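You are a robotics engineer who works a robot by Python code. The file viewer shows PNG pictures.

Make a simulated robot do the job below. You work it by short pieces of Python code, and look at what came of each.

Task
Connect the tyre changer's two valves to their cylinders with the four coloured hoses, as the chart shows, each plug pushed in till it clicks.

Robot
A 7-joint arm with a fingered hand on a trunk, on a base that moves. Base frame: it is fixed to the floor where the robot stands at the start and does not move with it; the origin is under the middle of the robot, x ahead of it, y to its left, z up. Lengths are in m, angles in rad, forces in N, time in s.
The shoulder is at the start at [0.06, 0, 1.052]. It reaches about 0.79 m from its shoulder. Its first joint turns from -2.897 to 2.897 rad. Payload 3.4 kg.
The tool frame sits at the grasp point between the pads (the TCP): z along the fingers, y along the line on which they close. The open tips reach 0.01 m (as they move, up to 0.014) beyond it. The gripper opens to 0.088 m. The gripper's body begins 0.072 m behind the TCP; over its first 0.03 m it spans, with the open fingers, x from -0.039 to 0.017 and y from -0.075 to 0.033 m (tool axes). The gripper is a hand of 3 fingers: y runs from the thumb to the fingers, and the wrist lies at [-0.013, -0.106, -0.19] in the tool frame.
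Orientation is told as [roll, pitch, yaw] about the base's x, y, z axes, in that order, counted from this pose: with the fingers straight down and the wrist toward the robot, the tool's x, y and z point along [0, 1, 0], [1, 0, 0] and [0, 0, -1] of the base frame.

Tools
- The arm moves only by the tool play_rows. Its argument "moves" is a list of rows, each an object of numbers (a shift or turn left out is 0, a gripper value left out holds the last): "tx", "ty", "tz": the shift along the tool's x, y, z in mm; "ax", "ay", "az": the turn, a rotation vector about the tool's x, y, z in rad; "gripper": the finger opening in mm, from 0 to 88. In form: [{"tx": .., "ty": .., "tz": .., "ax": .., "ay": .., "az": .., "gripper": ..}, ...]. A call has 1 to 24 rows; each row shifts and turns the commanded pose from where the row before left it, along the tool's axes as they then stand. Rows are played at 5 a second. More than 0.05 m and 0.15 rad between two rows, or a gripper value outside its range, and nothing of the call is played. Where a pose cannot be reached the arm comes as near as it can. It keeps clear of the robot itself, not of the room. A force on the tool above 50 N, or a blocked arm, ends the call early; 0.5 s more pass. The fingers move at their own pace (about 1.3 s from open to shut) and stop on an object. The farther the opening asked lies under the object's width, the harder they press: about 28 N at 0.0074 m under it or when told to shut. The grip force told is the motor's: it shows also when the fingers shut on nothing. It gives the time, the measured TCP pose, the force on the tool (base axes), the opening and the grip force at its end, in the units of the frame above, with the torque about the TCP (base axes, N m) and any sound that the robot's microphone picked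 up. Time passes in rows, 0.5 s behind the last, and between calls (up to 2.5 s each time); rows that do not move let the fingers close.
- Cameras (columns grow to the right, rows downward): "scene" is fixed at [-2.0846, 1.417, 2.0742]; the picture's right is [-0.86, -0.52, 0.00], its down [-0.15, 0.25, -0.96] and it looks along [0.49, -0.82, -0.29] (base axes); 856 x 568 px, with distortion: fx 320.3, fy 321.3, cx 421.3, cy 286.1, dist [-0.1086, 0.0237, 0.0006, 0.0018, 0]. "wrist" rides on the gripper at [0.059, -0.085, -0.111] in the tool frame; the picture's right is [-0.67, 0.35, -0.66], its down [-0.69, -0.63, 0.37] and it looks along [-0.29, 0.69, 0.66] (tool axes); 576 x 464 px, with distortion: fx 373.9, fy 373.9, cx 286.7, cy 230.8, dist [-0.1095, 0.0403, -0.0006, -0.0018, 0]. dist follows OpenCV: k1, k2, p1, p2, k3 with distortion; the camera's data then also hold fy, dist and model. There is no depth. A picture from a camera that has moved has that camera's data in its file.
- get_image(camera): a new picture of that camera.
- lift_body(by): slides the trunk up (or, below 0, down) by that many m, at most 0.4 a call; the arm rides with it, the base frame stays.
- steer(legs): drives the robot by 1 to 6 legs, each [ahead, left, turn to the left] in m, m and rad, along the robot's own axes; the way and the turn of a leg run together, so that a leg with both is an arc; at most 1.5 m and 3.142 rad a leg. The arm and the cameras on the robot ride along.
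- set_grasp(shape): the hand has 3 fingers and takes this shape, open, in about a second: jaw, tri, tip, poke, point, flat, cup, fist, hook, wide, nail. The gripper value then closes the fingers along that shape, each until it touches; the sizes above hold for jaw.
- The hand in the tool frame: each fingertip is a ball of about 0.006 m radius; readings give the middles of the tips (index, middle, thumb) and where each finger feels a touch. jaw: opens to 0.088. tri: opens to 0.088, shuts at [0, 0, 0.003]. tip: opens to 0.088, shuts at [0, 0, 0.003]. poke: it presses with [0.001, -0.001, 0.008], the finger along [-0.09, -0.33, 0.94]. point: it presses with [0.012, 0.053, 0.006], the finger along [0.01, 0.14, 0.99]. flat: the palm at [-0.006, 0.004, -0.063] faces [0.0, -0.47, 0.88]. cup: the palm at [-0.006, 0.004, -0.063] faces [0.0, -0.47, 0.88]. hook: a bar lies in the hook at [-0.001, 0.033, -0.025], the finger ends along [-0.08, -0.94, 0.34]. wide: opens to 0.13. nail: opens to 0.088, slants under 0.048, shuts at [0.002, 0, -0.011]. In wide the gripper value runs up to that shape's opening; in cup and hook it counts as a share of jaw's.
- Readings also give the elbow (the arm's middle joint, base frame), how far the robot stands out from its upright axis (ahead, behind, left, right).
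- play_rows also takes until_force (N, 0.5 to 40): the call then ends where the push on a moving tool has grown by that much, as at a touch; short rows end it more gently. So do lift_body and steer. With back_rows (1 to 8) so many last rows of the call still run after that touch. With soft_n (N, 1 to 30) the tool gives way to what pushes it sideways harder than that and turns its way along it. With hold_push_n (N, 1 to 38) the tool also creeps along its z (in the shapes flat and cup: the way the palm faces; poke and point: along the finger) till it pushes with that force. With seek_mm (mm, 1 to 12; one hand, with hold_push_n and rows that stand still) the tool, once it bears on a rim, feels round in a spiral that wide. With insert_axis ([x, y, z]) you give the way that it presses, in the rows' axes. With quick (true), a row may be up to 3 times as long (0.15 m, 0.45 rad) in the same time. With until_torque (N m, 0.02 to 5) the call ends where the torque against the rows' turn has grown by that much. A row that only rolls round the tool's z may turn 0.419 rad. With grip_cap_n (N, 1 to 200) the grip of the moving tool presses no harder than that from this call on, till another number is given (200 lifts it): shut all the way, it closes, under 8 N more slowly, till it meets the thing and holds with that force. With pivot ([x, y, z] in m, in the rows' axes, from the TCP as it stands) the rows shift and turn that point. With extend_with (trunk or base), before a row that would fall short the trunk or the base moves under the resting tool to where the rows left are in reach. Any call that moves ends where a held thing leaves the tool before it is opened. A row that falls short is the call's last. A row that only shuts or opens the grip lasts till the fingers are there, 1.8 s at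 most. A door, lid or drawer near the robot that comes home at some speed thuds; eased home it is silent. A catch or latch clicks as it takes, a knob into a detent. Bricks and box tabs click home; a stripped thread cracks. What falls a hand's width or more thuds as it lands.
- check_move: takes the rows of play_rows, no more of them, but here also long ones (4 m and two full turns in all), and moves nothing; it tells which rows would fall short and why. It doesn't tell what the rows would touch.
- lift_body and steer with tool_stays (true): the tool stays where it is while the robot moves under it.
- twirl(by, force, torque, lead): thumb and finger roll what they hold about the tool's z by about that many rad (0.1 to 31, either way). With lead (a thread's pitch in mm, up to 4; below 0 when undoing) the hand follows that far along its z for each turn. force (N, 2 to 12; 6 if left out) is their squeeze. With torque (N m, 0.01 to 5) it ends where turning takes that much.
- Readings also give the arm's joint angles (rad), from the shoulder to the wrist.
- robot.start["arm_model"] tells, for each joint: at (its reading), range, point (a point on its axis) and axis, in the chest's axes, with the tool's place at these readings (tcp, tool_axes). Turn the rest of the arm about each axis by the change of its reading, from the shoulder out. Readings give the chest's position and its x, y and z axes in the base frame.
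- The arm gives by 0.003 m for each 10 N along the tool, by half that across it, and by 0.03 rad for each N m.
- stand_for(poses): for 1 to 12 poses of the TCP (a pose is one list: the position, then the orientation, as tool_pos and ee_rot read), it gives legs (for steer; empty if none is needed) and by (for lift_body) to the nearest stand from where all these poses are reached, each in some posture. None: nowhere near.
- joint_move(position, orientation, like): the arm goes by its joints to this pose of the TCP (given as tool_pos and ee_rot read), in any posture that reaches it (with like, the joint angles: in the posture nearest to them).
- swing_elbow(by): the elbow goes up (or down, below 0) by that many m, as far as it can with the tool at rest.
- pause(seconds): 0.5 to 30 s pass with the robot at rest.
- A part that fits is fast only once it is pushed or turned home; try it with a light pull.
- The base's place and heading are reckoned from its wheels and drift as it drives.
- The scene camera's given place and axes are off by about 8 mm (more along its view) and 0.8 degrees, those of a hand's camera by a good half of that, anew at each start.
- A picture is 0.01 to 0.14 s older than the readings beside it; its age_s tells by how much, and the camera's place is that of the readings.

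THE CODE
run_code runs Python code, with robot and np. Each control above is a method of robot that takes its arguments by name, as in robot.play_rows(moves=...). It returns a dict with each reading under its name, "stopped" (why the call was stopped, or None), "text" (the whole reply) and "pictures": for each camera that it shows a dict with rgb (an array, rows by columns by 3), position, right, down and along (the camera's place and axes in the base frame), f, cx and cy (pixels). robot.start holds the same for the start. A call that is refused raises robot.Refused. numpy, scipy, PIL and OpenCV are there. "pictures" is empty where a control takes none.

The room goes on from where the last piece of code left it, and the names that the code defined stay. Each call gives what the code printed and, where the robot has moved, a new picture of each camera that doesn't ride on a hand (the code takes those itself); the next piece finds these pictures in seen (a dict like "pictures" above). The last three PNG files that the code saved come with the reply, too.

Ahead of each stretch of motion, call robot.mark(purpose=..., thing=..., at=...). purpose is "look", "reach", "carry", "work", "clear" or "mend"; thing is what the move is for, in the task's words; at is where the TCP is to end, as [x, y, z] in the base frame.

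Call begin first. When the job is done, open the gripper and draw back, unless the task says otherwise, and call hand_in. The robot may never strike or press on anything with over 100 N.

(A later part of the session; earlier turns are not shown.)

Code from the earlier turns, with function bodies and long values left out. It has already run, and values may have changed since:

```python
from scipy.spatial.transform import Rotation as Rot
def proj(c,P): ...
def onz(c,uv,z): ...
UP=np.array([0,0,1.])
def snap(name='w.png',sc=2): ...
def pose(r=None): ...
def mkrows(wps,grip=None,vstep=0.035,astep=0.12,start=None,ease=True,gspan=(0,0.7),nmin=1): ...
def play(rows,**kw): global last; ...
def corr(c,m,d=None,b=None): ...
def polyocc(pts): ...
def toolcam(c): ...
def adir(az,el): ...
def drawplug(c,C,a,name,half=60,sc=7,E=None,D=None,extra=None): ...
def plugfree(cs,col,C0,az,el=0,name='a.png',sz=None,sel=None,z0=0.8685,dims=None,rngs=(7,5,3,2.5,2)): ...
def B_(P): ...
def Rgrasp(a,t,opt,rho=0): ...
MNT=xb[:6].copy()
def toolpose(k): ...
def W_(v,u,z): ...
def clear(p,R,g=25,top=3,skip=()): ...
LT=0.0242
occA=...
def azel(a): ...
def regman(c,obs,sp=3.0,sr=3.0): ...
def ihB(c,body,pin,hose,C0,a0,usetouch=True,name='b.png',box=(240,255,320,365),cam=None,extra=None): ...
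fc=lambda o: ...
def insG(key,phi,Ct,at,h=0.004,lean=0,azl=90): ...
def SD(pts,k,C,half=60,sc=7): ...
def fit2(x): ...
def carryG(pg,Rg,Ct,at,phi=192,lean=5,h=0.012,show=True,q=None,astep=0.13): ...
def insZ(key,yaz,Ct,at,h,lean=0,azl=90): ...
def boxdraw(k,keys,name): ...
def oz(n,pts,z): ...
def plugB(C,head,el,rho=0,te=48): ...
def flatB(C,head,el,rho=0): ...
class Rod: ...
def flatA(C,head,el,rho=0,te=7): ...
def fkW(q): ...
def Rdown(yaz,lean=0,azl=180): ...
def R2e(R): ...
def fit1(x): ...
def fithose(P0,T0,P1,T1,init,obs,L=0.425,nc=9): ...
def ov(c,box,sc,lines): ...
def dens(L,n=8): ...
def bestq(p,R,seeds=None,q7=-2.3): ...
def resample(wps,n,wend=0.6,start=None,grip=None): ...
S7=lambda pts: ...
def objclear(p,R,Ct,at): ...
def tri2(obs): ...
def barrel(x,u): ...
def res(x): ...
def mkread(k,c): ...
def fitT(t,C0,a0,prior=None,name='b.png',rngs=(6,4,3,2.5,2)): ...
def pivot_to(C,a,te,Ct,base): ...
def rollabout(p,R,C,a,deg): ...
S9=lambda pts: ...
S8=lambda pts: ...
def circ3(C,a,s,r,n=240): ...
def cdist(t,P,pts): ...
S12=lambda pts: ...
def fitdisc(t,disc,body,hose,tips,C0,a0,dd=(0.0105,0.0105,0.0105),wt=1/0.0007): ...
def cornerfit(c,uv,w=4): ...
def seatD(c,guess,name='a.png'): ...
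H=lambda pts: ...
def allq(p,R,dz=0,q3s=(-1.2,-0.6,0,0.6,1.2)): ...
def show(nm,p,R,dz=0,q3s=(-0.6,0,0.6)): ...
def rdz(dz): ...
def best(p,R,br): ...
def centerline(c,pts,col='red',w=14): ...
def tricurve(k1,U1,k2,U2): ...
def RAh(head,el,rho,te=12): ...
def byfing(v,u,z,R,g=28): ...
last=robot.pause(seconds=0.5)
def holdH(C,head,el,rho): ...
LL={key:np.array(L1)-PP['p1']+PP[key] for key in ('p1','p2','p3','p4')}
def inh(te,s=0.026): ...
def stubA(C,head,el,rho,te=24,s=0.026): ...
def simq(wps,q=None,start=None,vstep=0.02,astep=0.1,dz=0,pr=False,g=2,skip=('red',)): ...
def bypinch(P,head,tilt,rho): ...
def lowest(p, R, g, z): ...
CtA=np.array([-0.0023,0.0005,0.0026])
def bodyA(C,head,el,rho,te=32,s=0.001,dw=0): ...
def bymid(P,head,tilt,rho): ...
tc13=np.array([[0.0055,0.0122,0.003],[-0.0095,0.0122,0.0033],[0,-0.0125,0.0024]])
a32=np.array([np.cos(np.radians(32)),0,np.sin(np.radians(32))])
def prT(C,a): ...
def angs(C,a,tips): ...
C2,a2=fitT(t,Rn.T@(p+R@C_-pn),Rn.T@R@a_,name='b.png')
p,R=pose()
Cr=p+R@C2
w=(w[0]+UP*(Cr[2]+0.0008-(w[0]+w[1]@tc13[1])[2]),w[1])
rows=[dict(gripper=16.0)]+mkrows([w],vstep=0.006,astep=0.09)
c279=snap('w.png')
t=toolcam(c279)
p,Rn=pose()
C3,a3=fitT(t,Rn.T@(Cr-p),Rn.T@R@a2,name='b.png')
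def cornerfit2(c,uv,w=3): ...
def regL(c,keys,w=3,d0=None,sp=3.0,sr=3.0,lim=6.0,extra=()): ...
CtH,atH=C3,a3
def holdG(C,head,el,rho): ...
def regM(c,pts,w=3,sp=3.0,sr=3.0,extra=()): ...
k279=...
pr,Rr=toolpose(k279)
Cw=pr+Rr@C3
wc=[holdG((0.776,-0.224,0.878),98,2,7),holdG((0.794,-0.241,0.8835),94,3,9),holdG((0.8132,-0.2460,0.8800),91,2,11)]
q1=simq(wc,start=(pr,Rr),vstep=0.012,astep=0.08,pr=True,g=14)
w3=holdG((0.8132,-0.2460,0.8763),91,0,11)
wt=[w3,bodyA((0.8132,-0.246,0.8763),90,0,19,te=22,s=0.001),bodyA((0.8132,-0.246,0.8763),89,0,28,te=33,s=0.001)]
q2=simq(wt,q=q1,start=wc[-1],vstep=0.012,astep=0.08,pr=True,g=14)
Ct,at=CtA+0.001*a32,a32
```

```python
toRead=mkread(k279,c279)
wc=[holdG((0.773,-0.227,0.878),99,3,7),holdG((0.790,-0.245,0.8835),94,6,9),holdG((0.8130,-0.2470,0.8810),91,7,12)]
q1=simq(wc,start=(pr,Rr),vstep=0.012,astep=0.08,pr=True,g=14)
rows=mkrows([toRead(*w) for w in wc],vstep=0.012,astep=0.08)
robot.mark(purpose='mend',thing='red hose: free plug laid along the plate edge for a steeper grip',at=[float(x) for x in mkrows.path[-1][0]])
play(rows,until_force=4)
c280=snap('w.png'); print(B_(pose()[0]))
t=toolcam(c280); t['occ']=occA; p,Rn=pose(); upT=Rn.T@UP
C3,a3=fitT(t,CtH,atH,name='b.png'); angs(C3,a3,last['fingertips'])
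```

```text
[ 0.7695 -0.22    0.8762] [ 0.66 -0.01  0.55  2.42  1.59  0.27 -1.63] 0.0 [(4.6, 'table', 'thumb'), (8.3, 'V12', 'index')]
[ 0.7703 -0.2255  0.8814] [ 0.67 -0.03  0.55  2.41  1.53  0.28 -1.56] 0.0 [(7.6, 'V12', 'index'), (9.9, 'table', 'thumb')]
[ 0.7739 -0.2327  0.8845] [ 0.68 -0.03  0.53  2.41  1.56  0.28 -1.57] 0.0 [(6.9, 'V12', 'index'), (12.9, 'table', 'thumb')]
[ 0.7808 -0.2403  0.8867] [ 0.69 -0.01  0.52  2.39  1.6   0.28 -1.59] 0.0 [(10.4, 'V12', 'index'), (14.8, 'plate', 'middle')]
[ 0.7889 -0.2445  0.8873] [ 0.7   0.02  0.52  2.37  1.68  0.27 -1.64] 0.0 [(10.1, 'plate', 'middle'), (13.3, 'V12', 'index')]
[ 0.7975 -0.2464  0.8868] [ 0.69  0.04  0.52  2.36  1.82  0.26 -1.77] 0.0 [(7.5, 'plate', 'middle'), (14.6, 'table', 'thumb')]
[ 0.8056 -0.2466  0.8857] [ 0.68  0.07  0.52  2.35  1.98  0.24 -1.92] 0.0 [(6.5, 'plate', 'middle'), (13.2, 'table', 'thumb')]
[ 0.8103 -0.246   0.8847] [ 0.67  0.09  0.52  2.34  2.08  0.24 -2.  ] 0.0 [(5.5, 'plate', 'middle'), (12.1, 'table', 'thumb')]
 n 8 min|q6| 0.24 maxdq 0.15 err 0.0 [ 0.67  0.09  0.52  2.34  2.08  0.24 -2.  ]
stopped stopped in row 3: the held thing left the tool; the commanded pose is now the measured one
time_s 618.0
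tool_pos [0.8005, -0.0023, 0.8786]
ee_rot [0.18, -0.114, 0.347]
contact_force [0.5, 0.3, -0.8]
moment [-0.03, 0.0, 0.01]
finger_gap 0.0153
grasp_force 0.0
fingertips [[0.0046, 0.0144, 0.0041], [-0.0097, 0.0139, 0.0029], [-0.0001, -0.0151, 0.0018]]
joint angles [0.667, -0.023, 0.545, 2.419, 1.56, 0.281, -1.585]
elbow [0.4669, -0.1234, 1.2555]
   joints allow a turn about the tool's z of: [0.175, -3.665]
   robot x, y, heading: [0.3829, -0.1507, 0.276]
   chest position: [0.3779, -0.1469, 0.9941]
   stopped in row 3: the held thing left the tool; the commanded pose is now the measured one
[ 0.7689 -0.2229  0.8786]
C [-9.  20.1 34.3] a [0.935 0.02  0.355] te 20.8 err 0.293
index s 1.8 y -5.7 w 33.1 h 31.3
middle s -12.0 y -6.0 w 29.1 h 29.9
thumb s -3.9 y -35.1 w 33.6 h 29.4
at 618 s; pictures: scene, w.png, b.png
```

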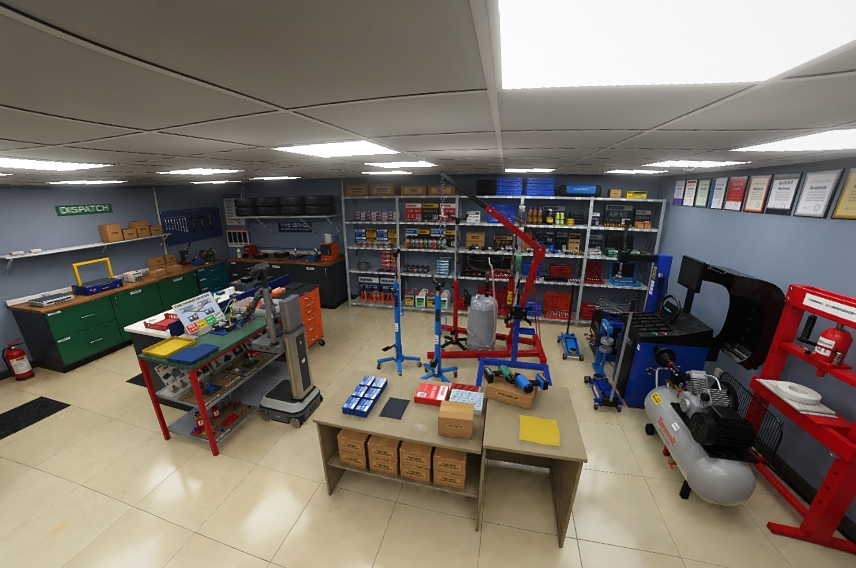

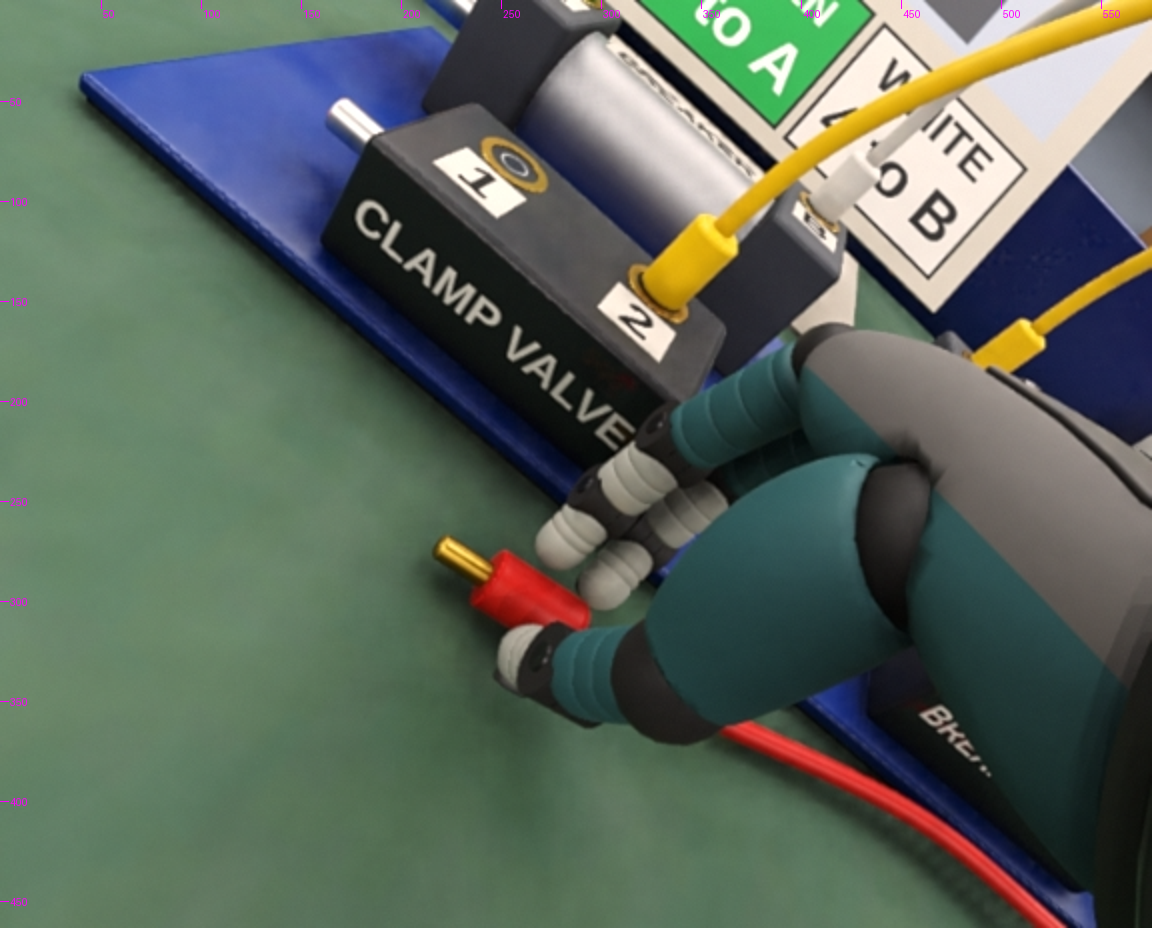

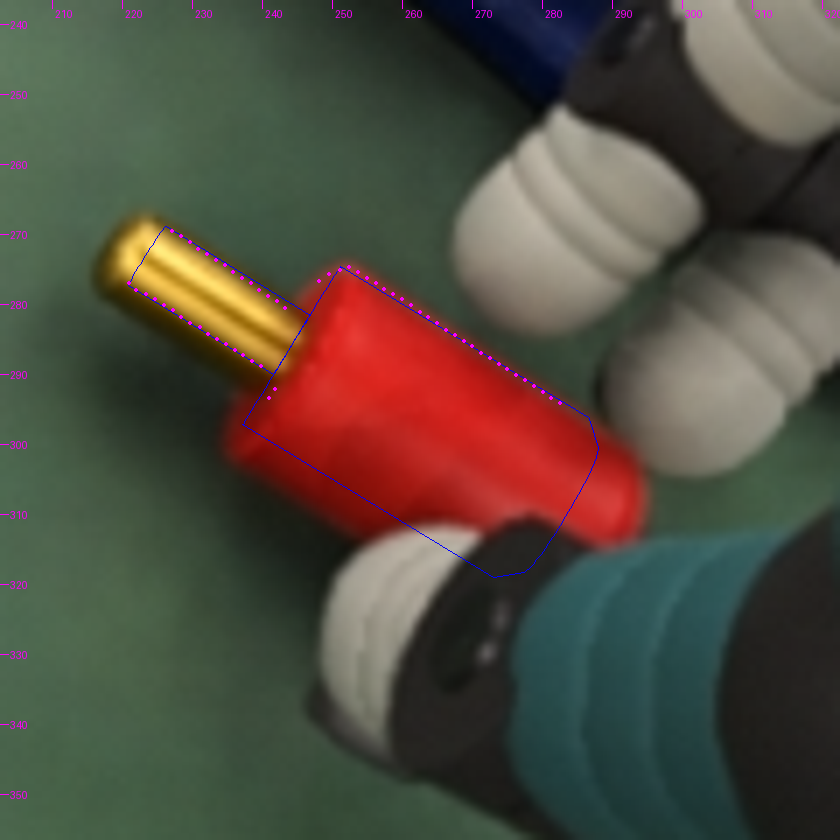

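```python
k280=regM(c280,{('p1',0):(433,162),('p1',2):(526,199),('p1',3):(498,219),('p2',0):(598,309),('p2',2):(677,337),('p2',3):(661,361)})
k280['occ']=polyocc([(246,325),(253,313),(264,310),(278,309),(286,314),(320,311),(320,400),(240,400)])
C0=onz(k280,(265,298),0.8685)
CN2,az2,el2=plugfree(k280,'red',C0,114,0,sz=0.0005,z0=0.8685); aN2=adir(az2,el2)
print(B_(CN2),az2-16,el2)
pr,Rr=toolpose(k280); print([B_(pr+Rr@np.array(f)) for f in last['fingertips']]); print((Rr.T@(CN2-pr)*1e3).round(1))
```

```text
d [ 1.3 -0.7 -1.5 -0.5 -0.5  1.4] res [-0.1 -0.2 -0.   0.1  0.1  0.4  0.3  1.  -0.9 -2.5  0.5  1.1] tool-read [ 2.1 -1.   0.2]
plug [0.8047 0.0006 0.8686] az 98.6 el -17.0 err 0.25 []
[ 0.7737 -0.2213  0.8686] 82.63337317740641 -17.022070187907094
[array([ 0.7852, -0.2176,  0.8773]), array([ 0.7859, -0.2319,  0.8759]), array([ 0.7562, -0.2247,  0.8753])]
[ 0.5  1.7 10.7]
at 618 s; pictures: a.png
```

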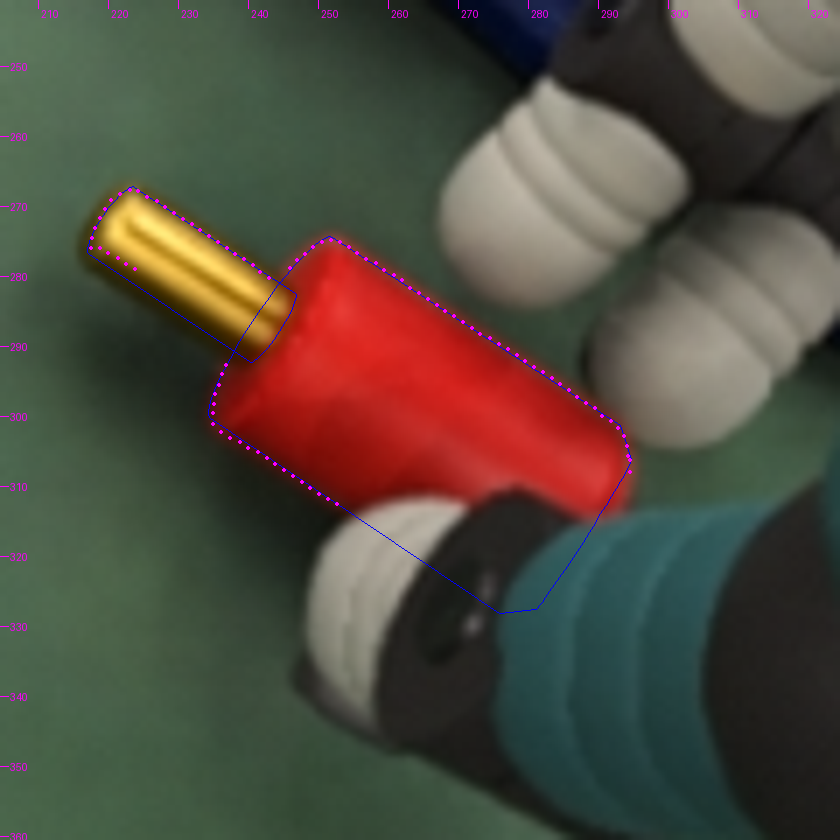

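```python
CN2,az2,el2=plugfree(k280,'red',C0,114,0,sz=0.0005,sel=0.5,z0=0.8685); aN2=adir(az2,el2)
print(B_(CN2),az2-16,el2)
toRead=mkread(k280,c280)
w=bodyA(B_(CN2),az2-16-1,0,5,te=9,s=0.0,dw=0.0)
w=(w[0]+UP*(CN2[2]+0.0014-(w[0]+w[1]@tc13[1])[2]),w[1]); upT=w[1].T@UP
angs(w[1].T@(CN2-w[0]),w[1].T@aN2,tc13); print(fc(clear(*w,19,3,('red',))))
rows=mkrows([toRead(*w)],vstep=0.004,astep=0.06,grip=19,gspan=(0,1)); print(len(rows))
robot.mark(purpose='mend',thing='red hose: upright pinch on its free plug',at=[float(x) for x in toRead(*w)[0]])
play(rows+[{},dict(gripper=0.0),{},{},{}],grip_cap_n=5)
c281=snap(None); print(B_(pose()[0]))
t=toolcam(c281); t['occ']=occA; p,Rn=pose(); upT=Rn.T@UP
C3,a3=fitT(t,w[1].T@(CN2-w[0]),w[1].T@aN2,name='b.png'); angs(C3,a3,last['fingertips'])
```

```text
plug [0.805  0.0004 0.8685] az 114.5 el 0.1 err 0.157 []
[ 0.7739 -0.2215  0.8685] 98.45685815887613 0.0519490516824201
index s 7.5 y 12.0 w 3.0 h 4.0
middle s -7.2 y 11.7 w 0.4 h 1.4
thumb s 2.4 y -12.8 w 2.7 h 1.6
[(2.2, 'table', 'thumb'), (3.1, 'V12', 'middle'), (9.2, 'plate', 'middle')]
4
stopped None
time_s 620.9
tool_pos [0.8011, 0.0027, 0.8741]
ee_rot [0.16, -0.083, 0.402]
contact_force [0.4, 0.3, 1.0]
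moment [0.0, 0.0, 0.01]
finger_gap 0.0074
grasp_force 4.7
fingertips [[0.0048, 0.0092, 0.0045], [-0.0097, 0.0098, 0.0041], [-0.0009, -0.0108, 0.0018]]
joint angles [0.658, 0.019, 0.55, 2.379, 1.393, 0.279, -1.475]
elbow [0.4772, -0.1288, 1.2545]
   mean force: [0.11, 0.24, 0.44]
   touch: [[0.0049, 0.0048, 0.005], [-0.0098, 0.0058, 0.0042], [-0.0001, -0.0074, 0.0045]]
   joints allow a turn about the tool's z of: [0.175, -3.665]
   robot x, y, heading: [0.3829, -0.1507, 0.276]
   chest position: [0.3779, -0.1469, 0.9941]
[ 0.7708 -0.2182  0.8741]
C [-2.4 -0.8  6.2] a [ 0.994 -0.06   0.086] te 5.0 err 0.173
index s 6.4 y 10.4 w 2.3 h 3.7
middle s -8.1 y 10.1 w 1.5 h 1.8
thumb s 1.7 y -9.9 w 4.5 h 3.8
at 621 s; pictures: scene, a.png, b.png
```

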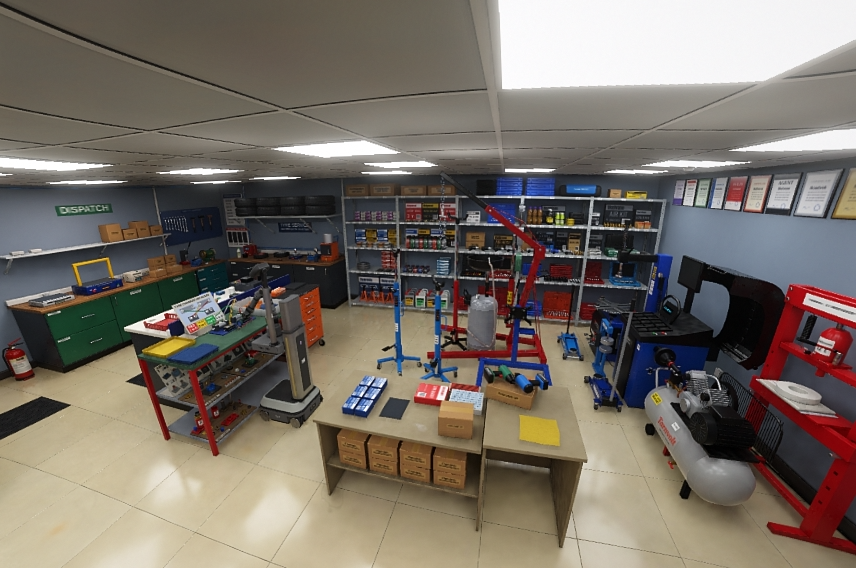

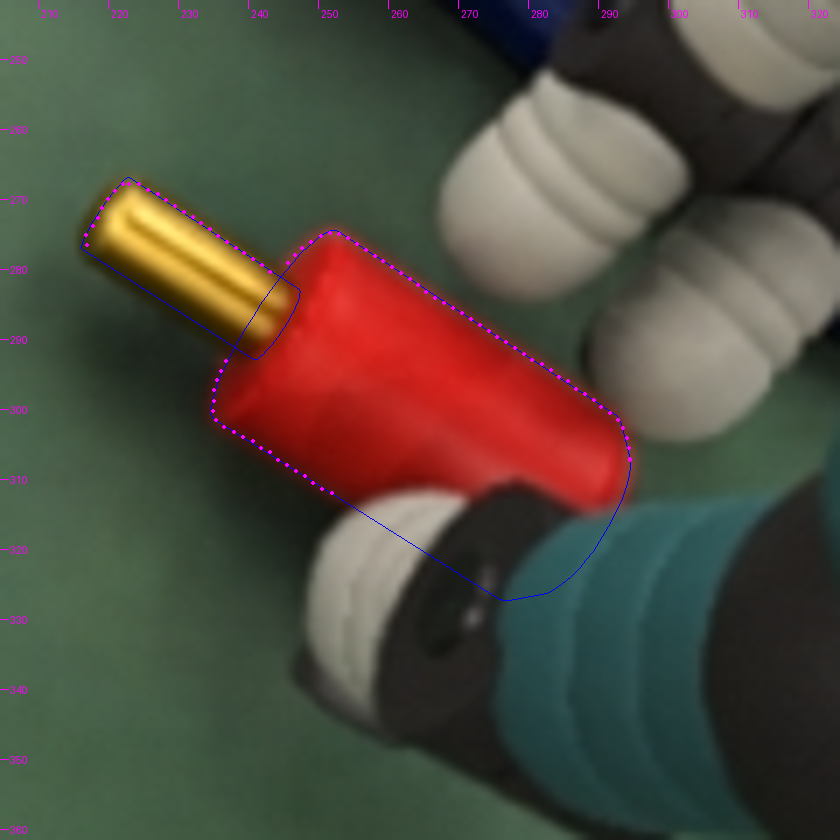

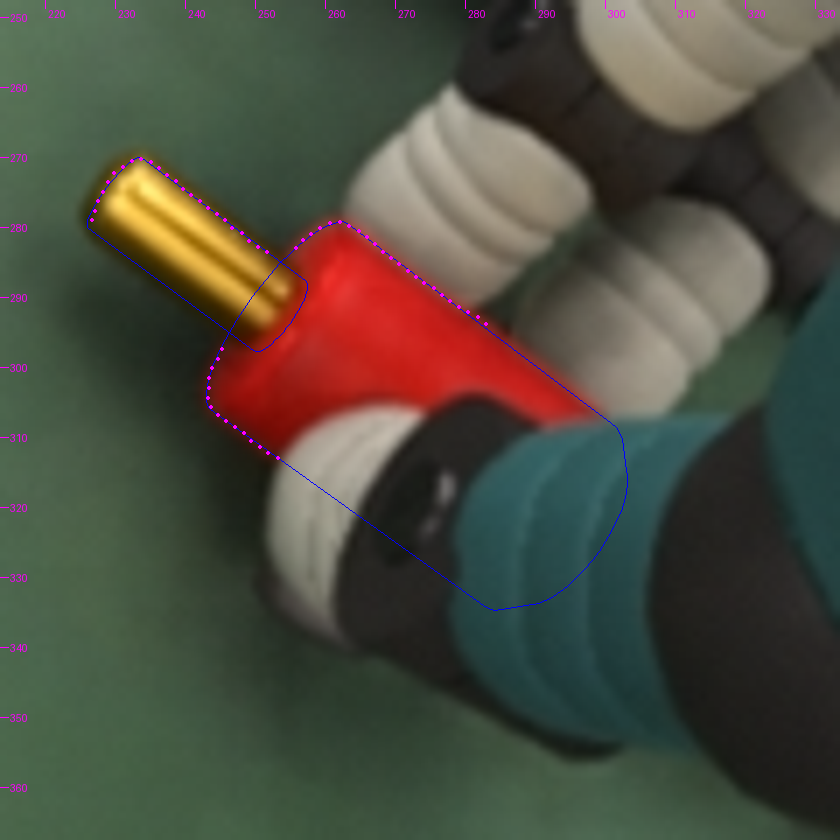

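```python
CtH,atH=C3,a3
toRead=lambda p,R,f=mkread(k280,c280):f(p,R)
wc=[holdG((0.773,-0.229,0.878),99,3,6),holdG((0.790,-0.245,0.8835),94,6,9),holdG((0.8130,-0.2470,0.8810),91,7,12)]
rows=mkrows([toRead(*w) for w in wc],vstep=0.012,astep=0.08)
print(min(clear(p_,R_,10,1,('red','table'))[0] for p_,R_ in mkrows.path))
robot.mark(purpose='mend',thing='red hose: free plug laid along the plate edge for a steeper grip',at=[float(x) for x in mkrows.path[-1][0]])
play(rows,until_force=4)
c282=snap('w.png'); print(B_(pose()[0]))
t=toolcam(c282); t['occ']=occA; p,Rn=pose(); upT=Rn.T@UP
C3,a3=fitT(t,CtH,atH,name='b.png'); angs(C3,a3,last['fingertips'])
```

```text
(np.float64(7.5), 'V12', 'index')
stopped None
time_s 624.0
tool_pos [0.8471, -0.0116, 0.8869]
ee_rot [0.226, -0.199, 0.213]
contact_force [-0.5, 0.5, 0.2]
moment [-0.03, 0.0, -0.04]
finger_gap 0.0069
grasp_force 4.3
fingertips [[0.0048, 0.0092, 0.0045], [-0.0097, 0.0098, 0.0041], [-0.0007, -0.0114, 0.0017]]
joint angles [0.653, 0.087, 0.504, 2.328, 2.004, 0.241, -1.967]
elbow [0.4915, -0.1352, 1.2508]
   touch: [[0.0038, 0.0048, 0.0057], [-0.009, 0.0068, 0.0047], [0.0006, -0.0068, 0.0036]]
   joints allow a turn about the tool's z of: [0.0, -3.665]
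   robot x, y, heading: [0.3829, -0.1507, 0.276]
   chest position: [0.378, -0.147, 0.9941]
[ 0.8111 -0.2446  0.8869]
C [-2.5 -1.5  6.2] a [ 0.989 -0.037  0.142] te 8.1 err 0.23
index s 6.6 y 10.9 w 2.7 h 5.3
middle s -7.8 y 11.0 w 1.1 h 2.6
thumb s 1.5 y -9.9 w 4.7 h 2.7
at 624 s; pictures: scene, w.png, b.png
```

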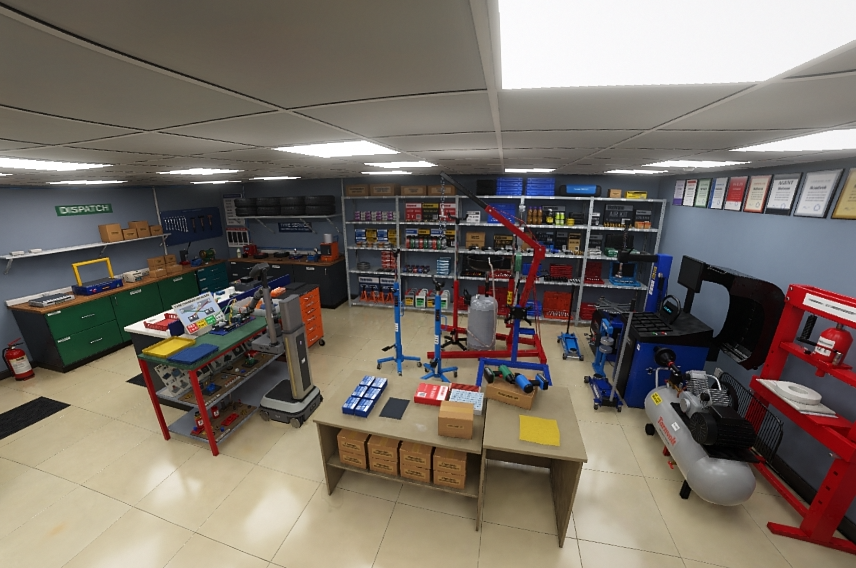

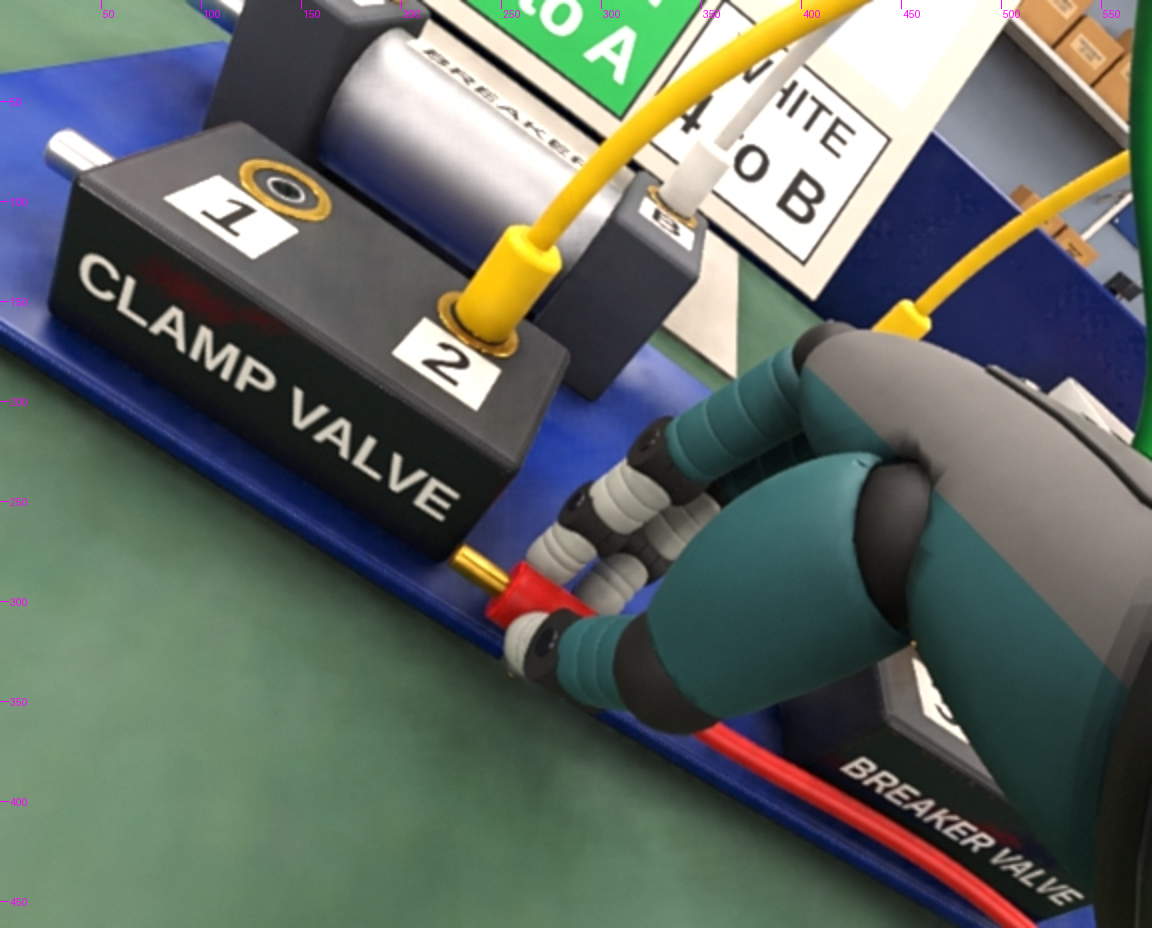

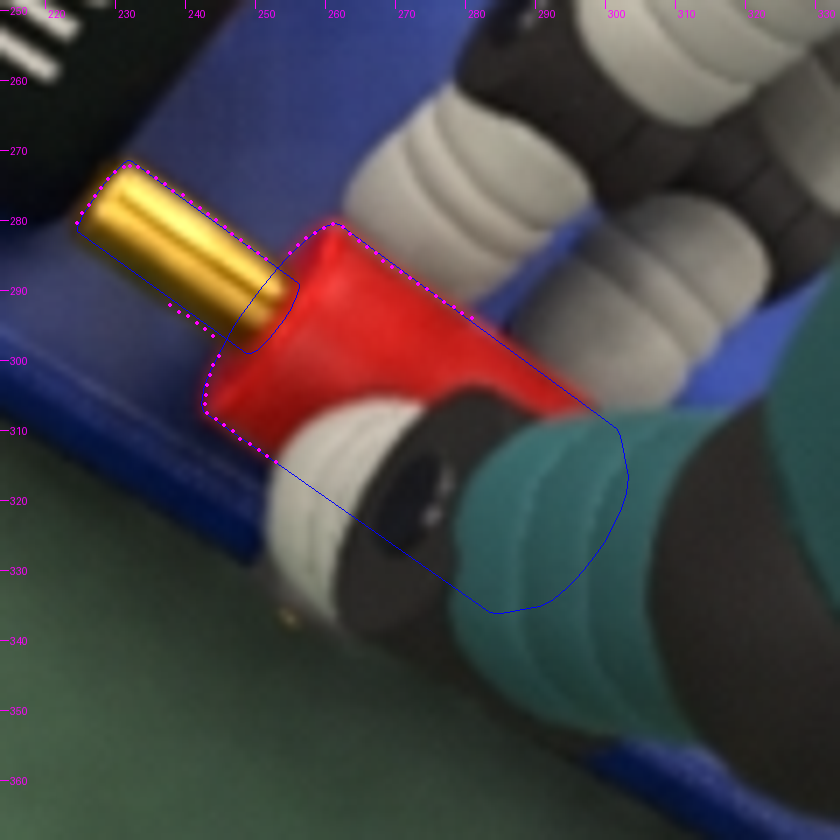

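```python
k282=regM(c282,{('p1',0):(164,199),('p1',1):(218,175),('p1',2):(299,229),('p1',3):(255,259),('p2',0):(391,353),('p2',1):(425,317),('p2',2):(501,370),('p2',3):(477,410)})
pr,Rr=toolpose(k282); Cw=pr+Rr@C3; print(B_(Cw),azel(Rr@a3),B_(Cw+LT*Rr@a3),[B_(pr+Rr@np.array(f)) for f in last['fingertips']])
us=np.arange(-0.26,-0.12,0.004)
im=ov(k282,np.array((130,230,280,340)),7,[([W_(0.8105,u,0.8697) for u in us],'yellow'),([W_(0.8105,u,0.8615) for u in us],'cyan'),([W_(0.8195,u,0.8697) for u in us if u>-0.2226],'magenta')]); im.save('a.png')
```

```text
d [ 1.  -1.  -1.6  0.4  0.1 -0.2] res [ 0.3  0.2 -0.   0.1  0.2 -0.4 -0.2 -0.2  0.3  0.2 -0.5 -0.2 -0.3 -0.1  0.2  0.4] tool-read [ 1.2 -1.5  0.3]
[ 0.8121 -0.2472  0.8804] (89, 4) [ 0.8124 -0.2231  0.8823] [array([ 0.8223, -0.2411,  0.8858]), array([ 0.8226, -0.2554,  0.8831]), array([ 0.8015, -0.2458,  0.8831])]
at 624 s; pictures: a.png
```

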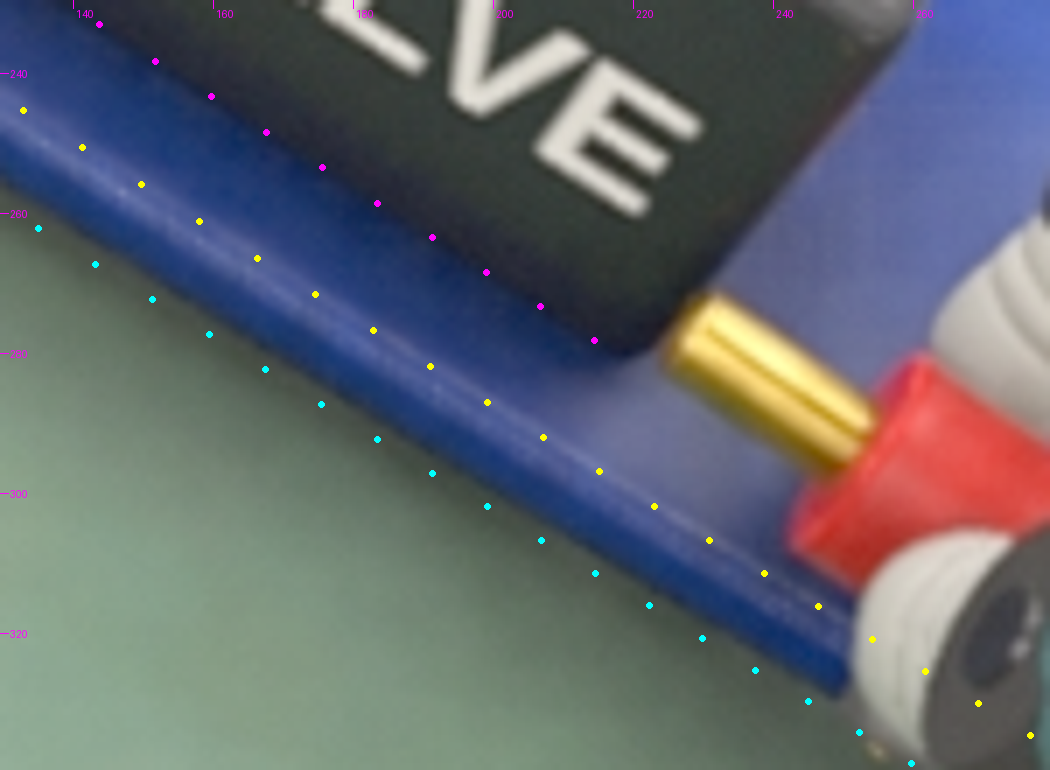

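```python
toRead=mkread(k282,c282)
CtH,atH=C3,a3
Ce=(0.8126,-0.2472,0.8761)
def bodyX(C,head,el,rho,te,Ct):
    R=Rgrasp(adir(head+16,el),te,'A',rho); return W_(*C)-R@Ct,R
CtG=np.array([-0.0015,-0.0005,0.0033])
wt=[bodyX(Ce,88,0,15,14,np.array([-0.0025,-0.0012,0.0055])),bodyX(Ce,89,0,22,24,np.array([-0.002,-0.0008,0.0042])),bodyX(Ce,89,0,29,33,CtG)]
simq(wt,start=(pr,Rr),vstep=0.006,astep=0.07,pr=True,g=10)
rows=mkrows([toRead(*w) for w in wt],vstep=0.006,astep=0.07)
upT=wt[-1][1].T@UP; angs(CtG,wt[-1][1].T@adir(105,0),last['fingertips'])
robot.mark(purpose='mend',thing='red hose: free plug rolled into a steeper grip on the plate edge',at=[float(x) for x in mkrows.path[-1][0]])
rows[0]['gripper']=0.0
play(rows,until_force=7,grip_cap_n=3)
c283=snap('w.png'); print(B_(pose()[0]))
t=toolcam(c283); t['occ']=occA; p,Rn=pose(); upT=Rn.T@UP
C3,a3=fitT(t,CtG,a32,name='b.png'); angs(C3,a3,last['fingertips']); print(azel(Rn@a3))
```

```text
[ 0.8123 -0.2461  0.8846] [ 0.65  0.1   0.48  2.34  2.11  0.28 -2.09] 0.0 [(5.6, 'plate', 'middle'), (12.0, 'table', 'thumb')]
[ 0.8122 -0.2461  0.882 ] [ 0.65  0.12  0.46  2.36  2.19  0.37 -2.21] 0.0 [(3.3, 'plate', 'middle'), (9.0, 'table', 'thumb')]
[ 0.8121 -0.2463  0.8814] [ 0.67  0.15  0.44  2.37  2.18  0.46 -2.22] 0.0 [(2.7, 'plate', 'middle'), (8.1, 'table', 'thumb')]
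[ 0.8118 -0.2467  0.8811] [ 0.69  0.18  0.43  2.38  2.16  0.55 -2.23] 0.0 [(2.4, 'plate', 'middle'), (7.4, 'table', 'thumb')]
[ 0.8116 -0.247   0.8808] [ 0.72  0.21  0.42  2.38  2.14  0.64 -2.24] 0.0 [(2.1, 'plate', 'middle'), (6.8, 'table', 'thumb')]
[ 0.8115 -0.2473  0.8804] [ 0.74  0.25  0.4   2.38  2.13  0.73 -2.26] 0.0 [(1.8, 'plate', 'middle'), (6.0, 'table', 'thumb')]
[ 0.8114 -0.2475  0.88  ] [ 0.76  0.3   0.39  2.37  2.11  0.81 -2.28] 0.0 [(1.6, 'plate', 'middle'), (5.3, 'table', 'thumb')]
[ 0.8113 -0.2476  0.8797] [ 0.77  0.34  0.38  2.37  2.09  0.88 -2.29] 0.0 [(1.4, 'plate', 'middle'), (4.7, 'table', 'thumb')]
[ 0.8113 -0.2477  0.8795] [ 0.78  0.37  0.38  2.36  2.08  0.91 -2.3 ] 0.0 [(1.3, 'plate', 'middle'), (4.4, 'table', 'thumb')]
 n 9 min|q6| 0.24 maxdq 0.13 err 0.0 [ 0.78  0.37  0.38  2.36  2.08  0.91 -2.3 ]
index s 5.9 y 9.7 w 2.4 h 6.8
middle s -6.4 y 10.3 w -5.1 h 0.5
thumb s -0.2 y -10.9 w 1.8 h -3.7
stopped stopped in row 3: the force on the tool changed by as much as was asked; the commanded pose now lies on the row's line, as far along as the tool got
time_s 625.1
tool_pos [0.8476, -0.011, 0.8878]
ee_rot [0.235, -0.224, 0.224]
contact_force [-0.7, -1.5, 3.4]
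moment [-0.02, -0.01, -0.01]
finger_gap 0.0033
grasp_force 3.5
fingertips [[0.0045, 0.0034, 0.0027], [-0.0089, 0.008, 0.0039], [-0.0006, -0.0067, 0.0022]]
joint angles [0.644, 0.087, 0.485, 2.342, 2.087, 0.276, -2.063]
elbow [0.4915, -0.1352, 1.2508]
   touch: [[0.0029, -0.0004, 0.0048], [-0.0104, 0.0037, 0.0073], [0.0004, -0.0042, 0.0068]]
   joints allow a turn about the tool's z of: [0.175, -3.665]
   robot x, y, heading: [0.3829, -0.1507, 0.276]
   chest position: [0.3778, -0.1472, 0.994]
   stopped in row 3: the force on the tool changed by as much as was asked; the commanded pose now lies on the row's line, as far along as the tool got
[ 0.8117 -0.2442  0.8878]
C [-9.3  7.6 23.4] a [0.937 0.099 0.336] te 19.7 err 0.47
index s 5.6 y -4.8 w 24.1 h 21.8
middle s -6.1 y 1.0 w 18.5 h 18.6
thumb s -0.4 y -14.4 w 22.9 h 18.9
(80, -5)
at 625 s; pictures: scene, w.png, b.png
```

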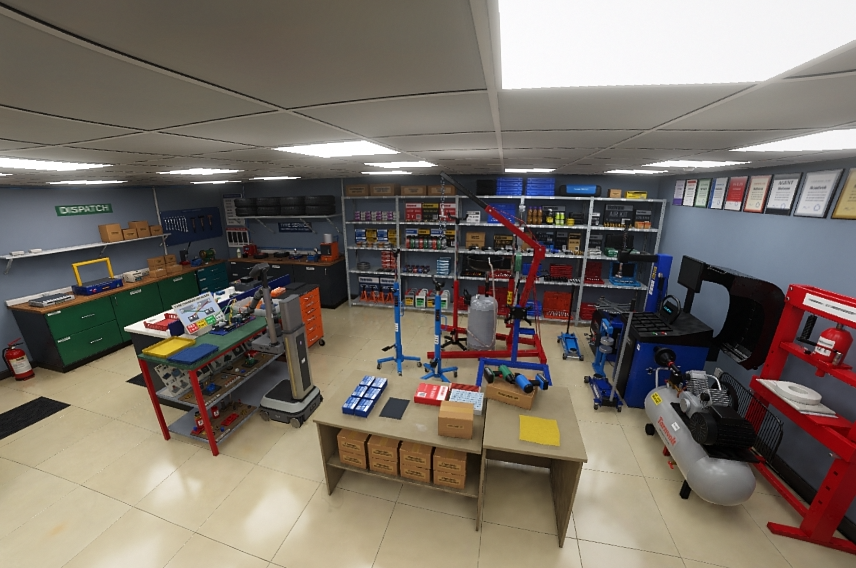

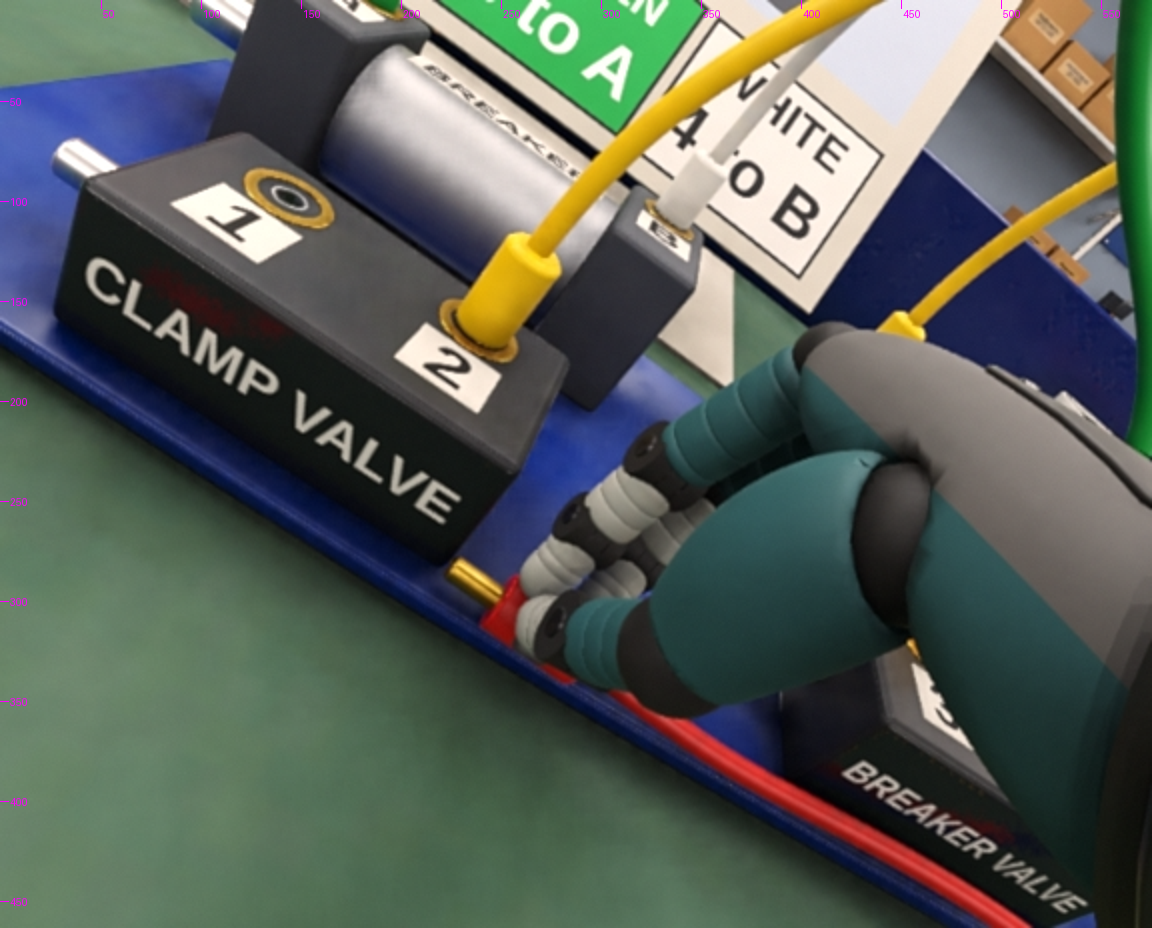

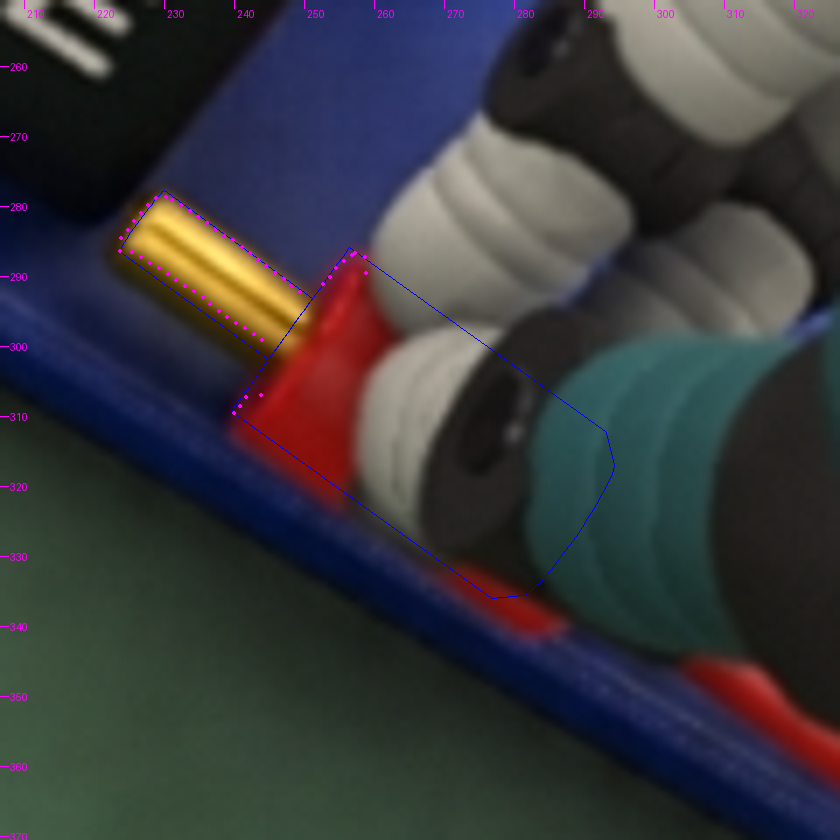

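```python
k283=regM(c283,{('p1',0):(171,205),('p1',1):(224,183),('p1',2):(303,238),('p1',3):(259,264),('p2',0):(394,357),('p2',1):(427,323),('p2',2):(501,375),('p2',3):(477,413)})
k283['occ']=polyocc([(258,286),(262,270),(330,270),(330,350),(292,346),(287,339),(270,330),(256,322),(256,305)])
CN2,az2,el2=plugfree(k283,'red',W_(0.8125,-0.2472,0.8761),105,0,sz=0.0004,sel=0.5,z0=0.8761); aN2=adir(az2,el2)
print(B_(CN2),az2-16,el2)
pr,Rr=toolpose(k283); print([B_(pr+Rr@np.array(f)) for f in last['fingertips']]); print((Rr.T@(CN2-pr)*1e3).round(1))
```

```text
d [ 0.4 -0.4 -0.5  0.1 -0.3  0.4] res [ 0.   0.  -0.2 -0.1  0.3 -0.1  0.1  0.3  0.2  0.2 -0.4 -0.4 -0.1 -0.4  0.1  0.5] tool-read [ 0.2 -1.5  0.1]
plug [ 0.8499 -0.0142  0.8761] az 100.9 el 0.0 err 0.278 []
[ 0.8131 -0.2479  0.8761] 84.8814801488528 0.02121364396925471
[array([ 0.8159, -0.2409,  0.8871]), array([ 0.8206, -0.254 ,  0.884 ]), array([ 0.8059, -0.2455,  0.8842])]
[-4.8 -1.4 11. ]
at 625 s; pictures: a.png
```

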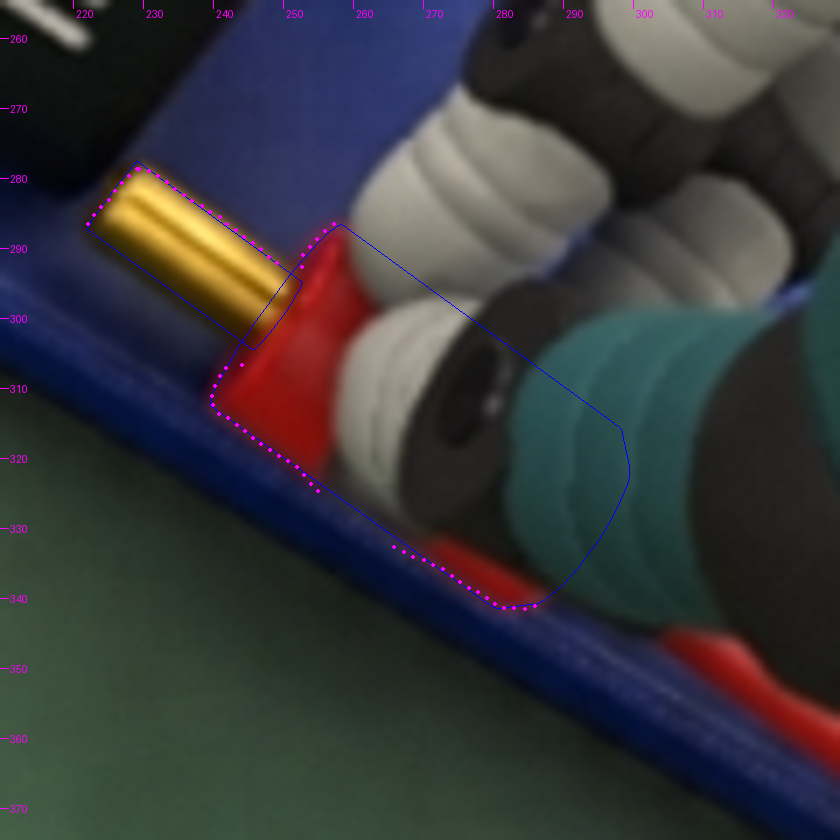

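```python
toRead=mkread(k283,c283)
Ce=tuple(B_(CN2)); CtG=np.array([-0.0011,0.0,0.0027])
wt=[bodyX(Ce,87,0,17,17,np.array([-0.003,-0.0005,0.0075])),bodyX(Ce,87,0,24,26,np.array([-0.002,0,0.0045])),bodyX(Ce,87,0,30,33,CtG+np.array([-0.0003,0,0.0005]))]
simq(wt,start=(pr,Rr),vstep=0.006,astep=0.08,pr=True,g=20)
rows=[dict(gripper=20.0)]+mkrows([toRead(*w) for w in wt],vstep=0.006,astep=0.08)
robot.mark(purpose='mend',thing='red hose: steeper grip on its free plug at the plate edge',at=[float(x) for x in mkrows.path[-1][0]])
play(rows,until_force=5)
c284=snap('w.png'); print(B_(pose()[0]))
a33=np.array([np.cos(np.radians(33)),0,np.sin(np.radians(33))])
drawplug(toolcam(c284),CtG,a33,'a.png',half=55,sc=8)
```

```text
[ 0.8116 -0.2463  0.8864] [ 0.65  0.1   0.47  2.35  2.14  0.32 -2.13] 0.0 [(8.7, 'plate', 'middle'), (12.4, 'table', 'thumb')]
[ 0.8113 -0.2471  0.8841] [ 0.66  0.12  0.45  2.38  2.21  0.42 -2.22] 0.0 [(6.8, 'plate', 'middle'), (9.5, 'table', 'thumb')]
[ 0.8112 -0.2475  0.8826] [ 0.68  0.15  0.43  2.39  2.23  0.52 -2.26] 0.0 [(5.5, 'plate', 'middle'), (7.3, 'table', 'thumb')]
[ 0.8111 -0.2478  0.8815] [ 0.7   0.19  0.41  2.4   2.22  0.62 -2.28] 0.0 [(4.7, 'plate', 'middle'), (5.6, 'table', 'thumb')]
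[ 0.8111 -0.248   0.8806] [ 0.72  0.24  0.4   2.4   2.21  0.72 -2.3 ] 0.0 [(4.1, 'plate', 'middle'), (4.1, 'table', 'thumb')]
[ 0.8111 -0.2482  0.8798] [ 0.74  0.29  0.38  2.4   2.19  0.81 -2.33] 0.0 [(2.8, 'table', 'thumb'), (3.8, 'plate', 'middle')]
[ 0.8113 -0.2483  0.8793] [ 0.76  0.34  0.37  2.39  2.17  0.89 -2.34] 0.0 [(1.8, 'table', 'thumb'), (3.6, 'plate', 'middle')]
[ 0.8113 -0.2484  0.8791] [ 0.76  0.37  0.37  2.38  2.15  0.93 -2.35] 0.0 [(1.3, 'table', 'thumb'), (3.6, 'plate', 'middle')]
 n 8 min|q6| 0.28 maxdq 0.1 err 0.0 [ 0.76  0.37  0.37  2.38  2.15  0.93 -2.35]
stopped None
time_s 627.9
tool_pos [0.8475, -0.0141, 0.8783]
ee_rot [0.572, -0.518, 0.223]
contact_force [-0.2, 0.4, -0.1]
moment [0.01, -0.01, 0.0]
finger_gap 0.0193
grasp_force 0.0
fingertips [[0.0056, 0.0161, 0.0033], [-0.0085, 0.016, 0.0032], [-0.0005, -0.0172, 0.0022]]
joint angles [0.749, 0.358, 0.361, 2.389, 2.166, 0.925, -2.353]
elbow [0.5518, -0.1756, 1.2262]
   joints allow a turn about the tool's z of: [0.873, -3.491]
   robot x, y, heading: [0.3829, -0.1507, 0.276]
   chest position: [0.3781, -0.1471, 0.9941]
[ 0.8108 -0.2472  0.8783]
at 628 s; pictures: scene, w.png, a.png
```

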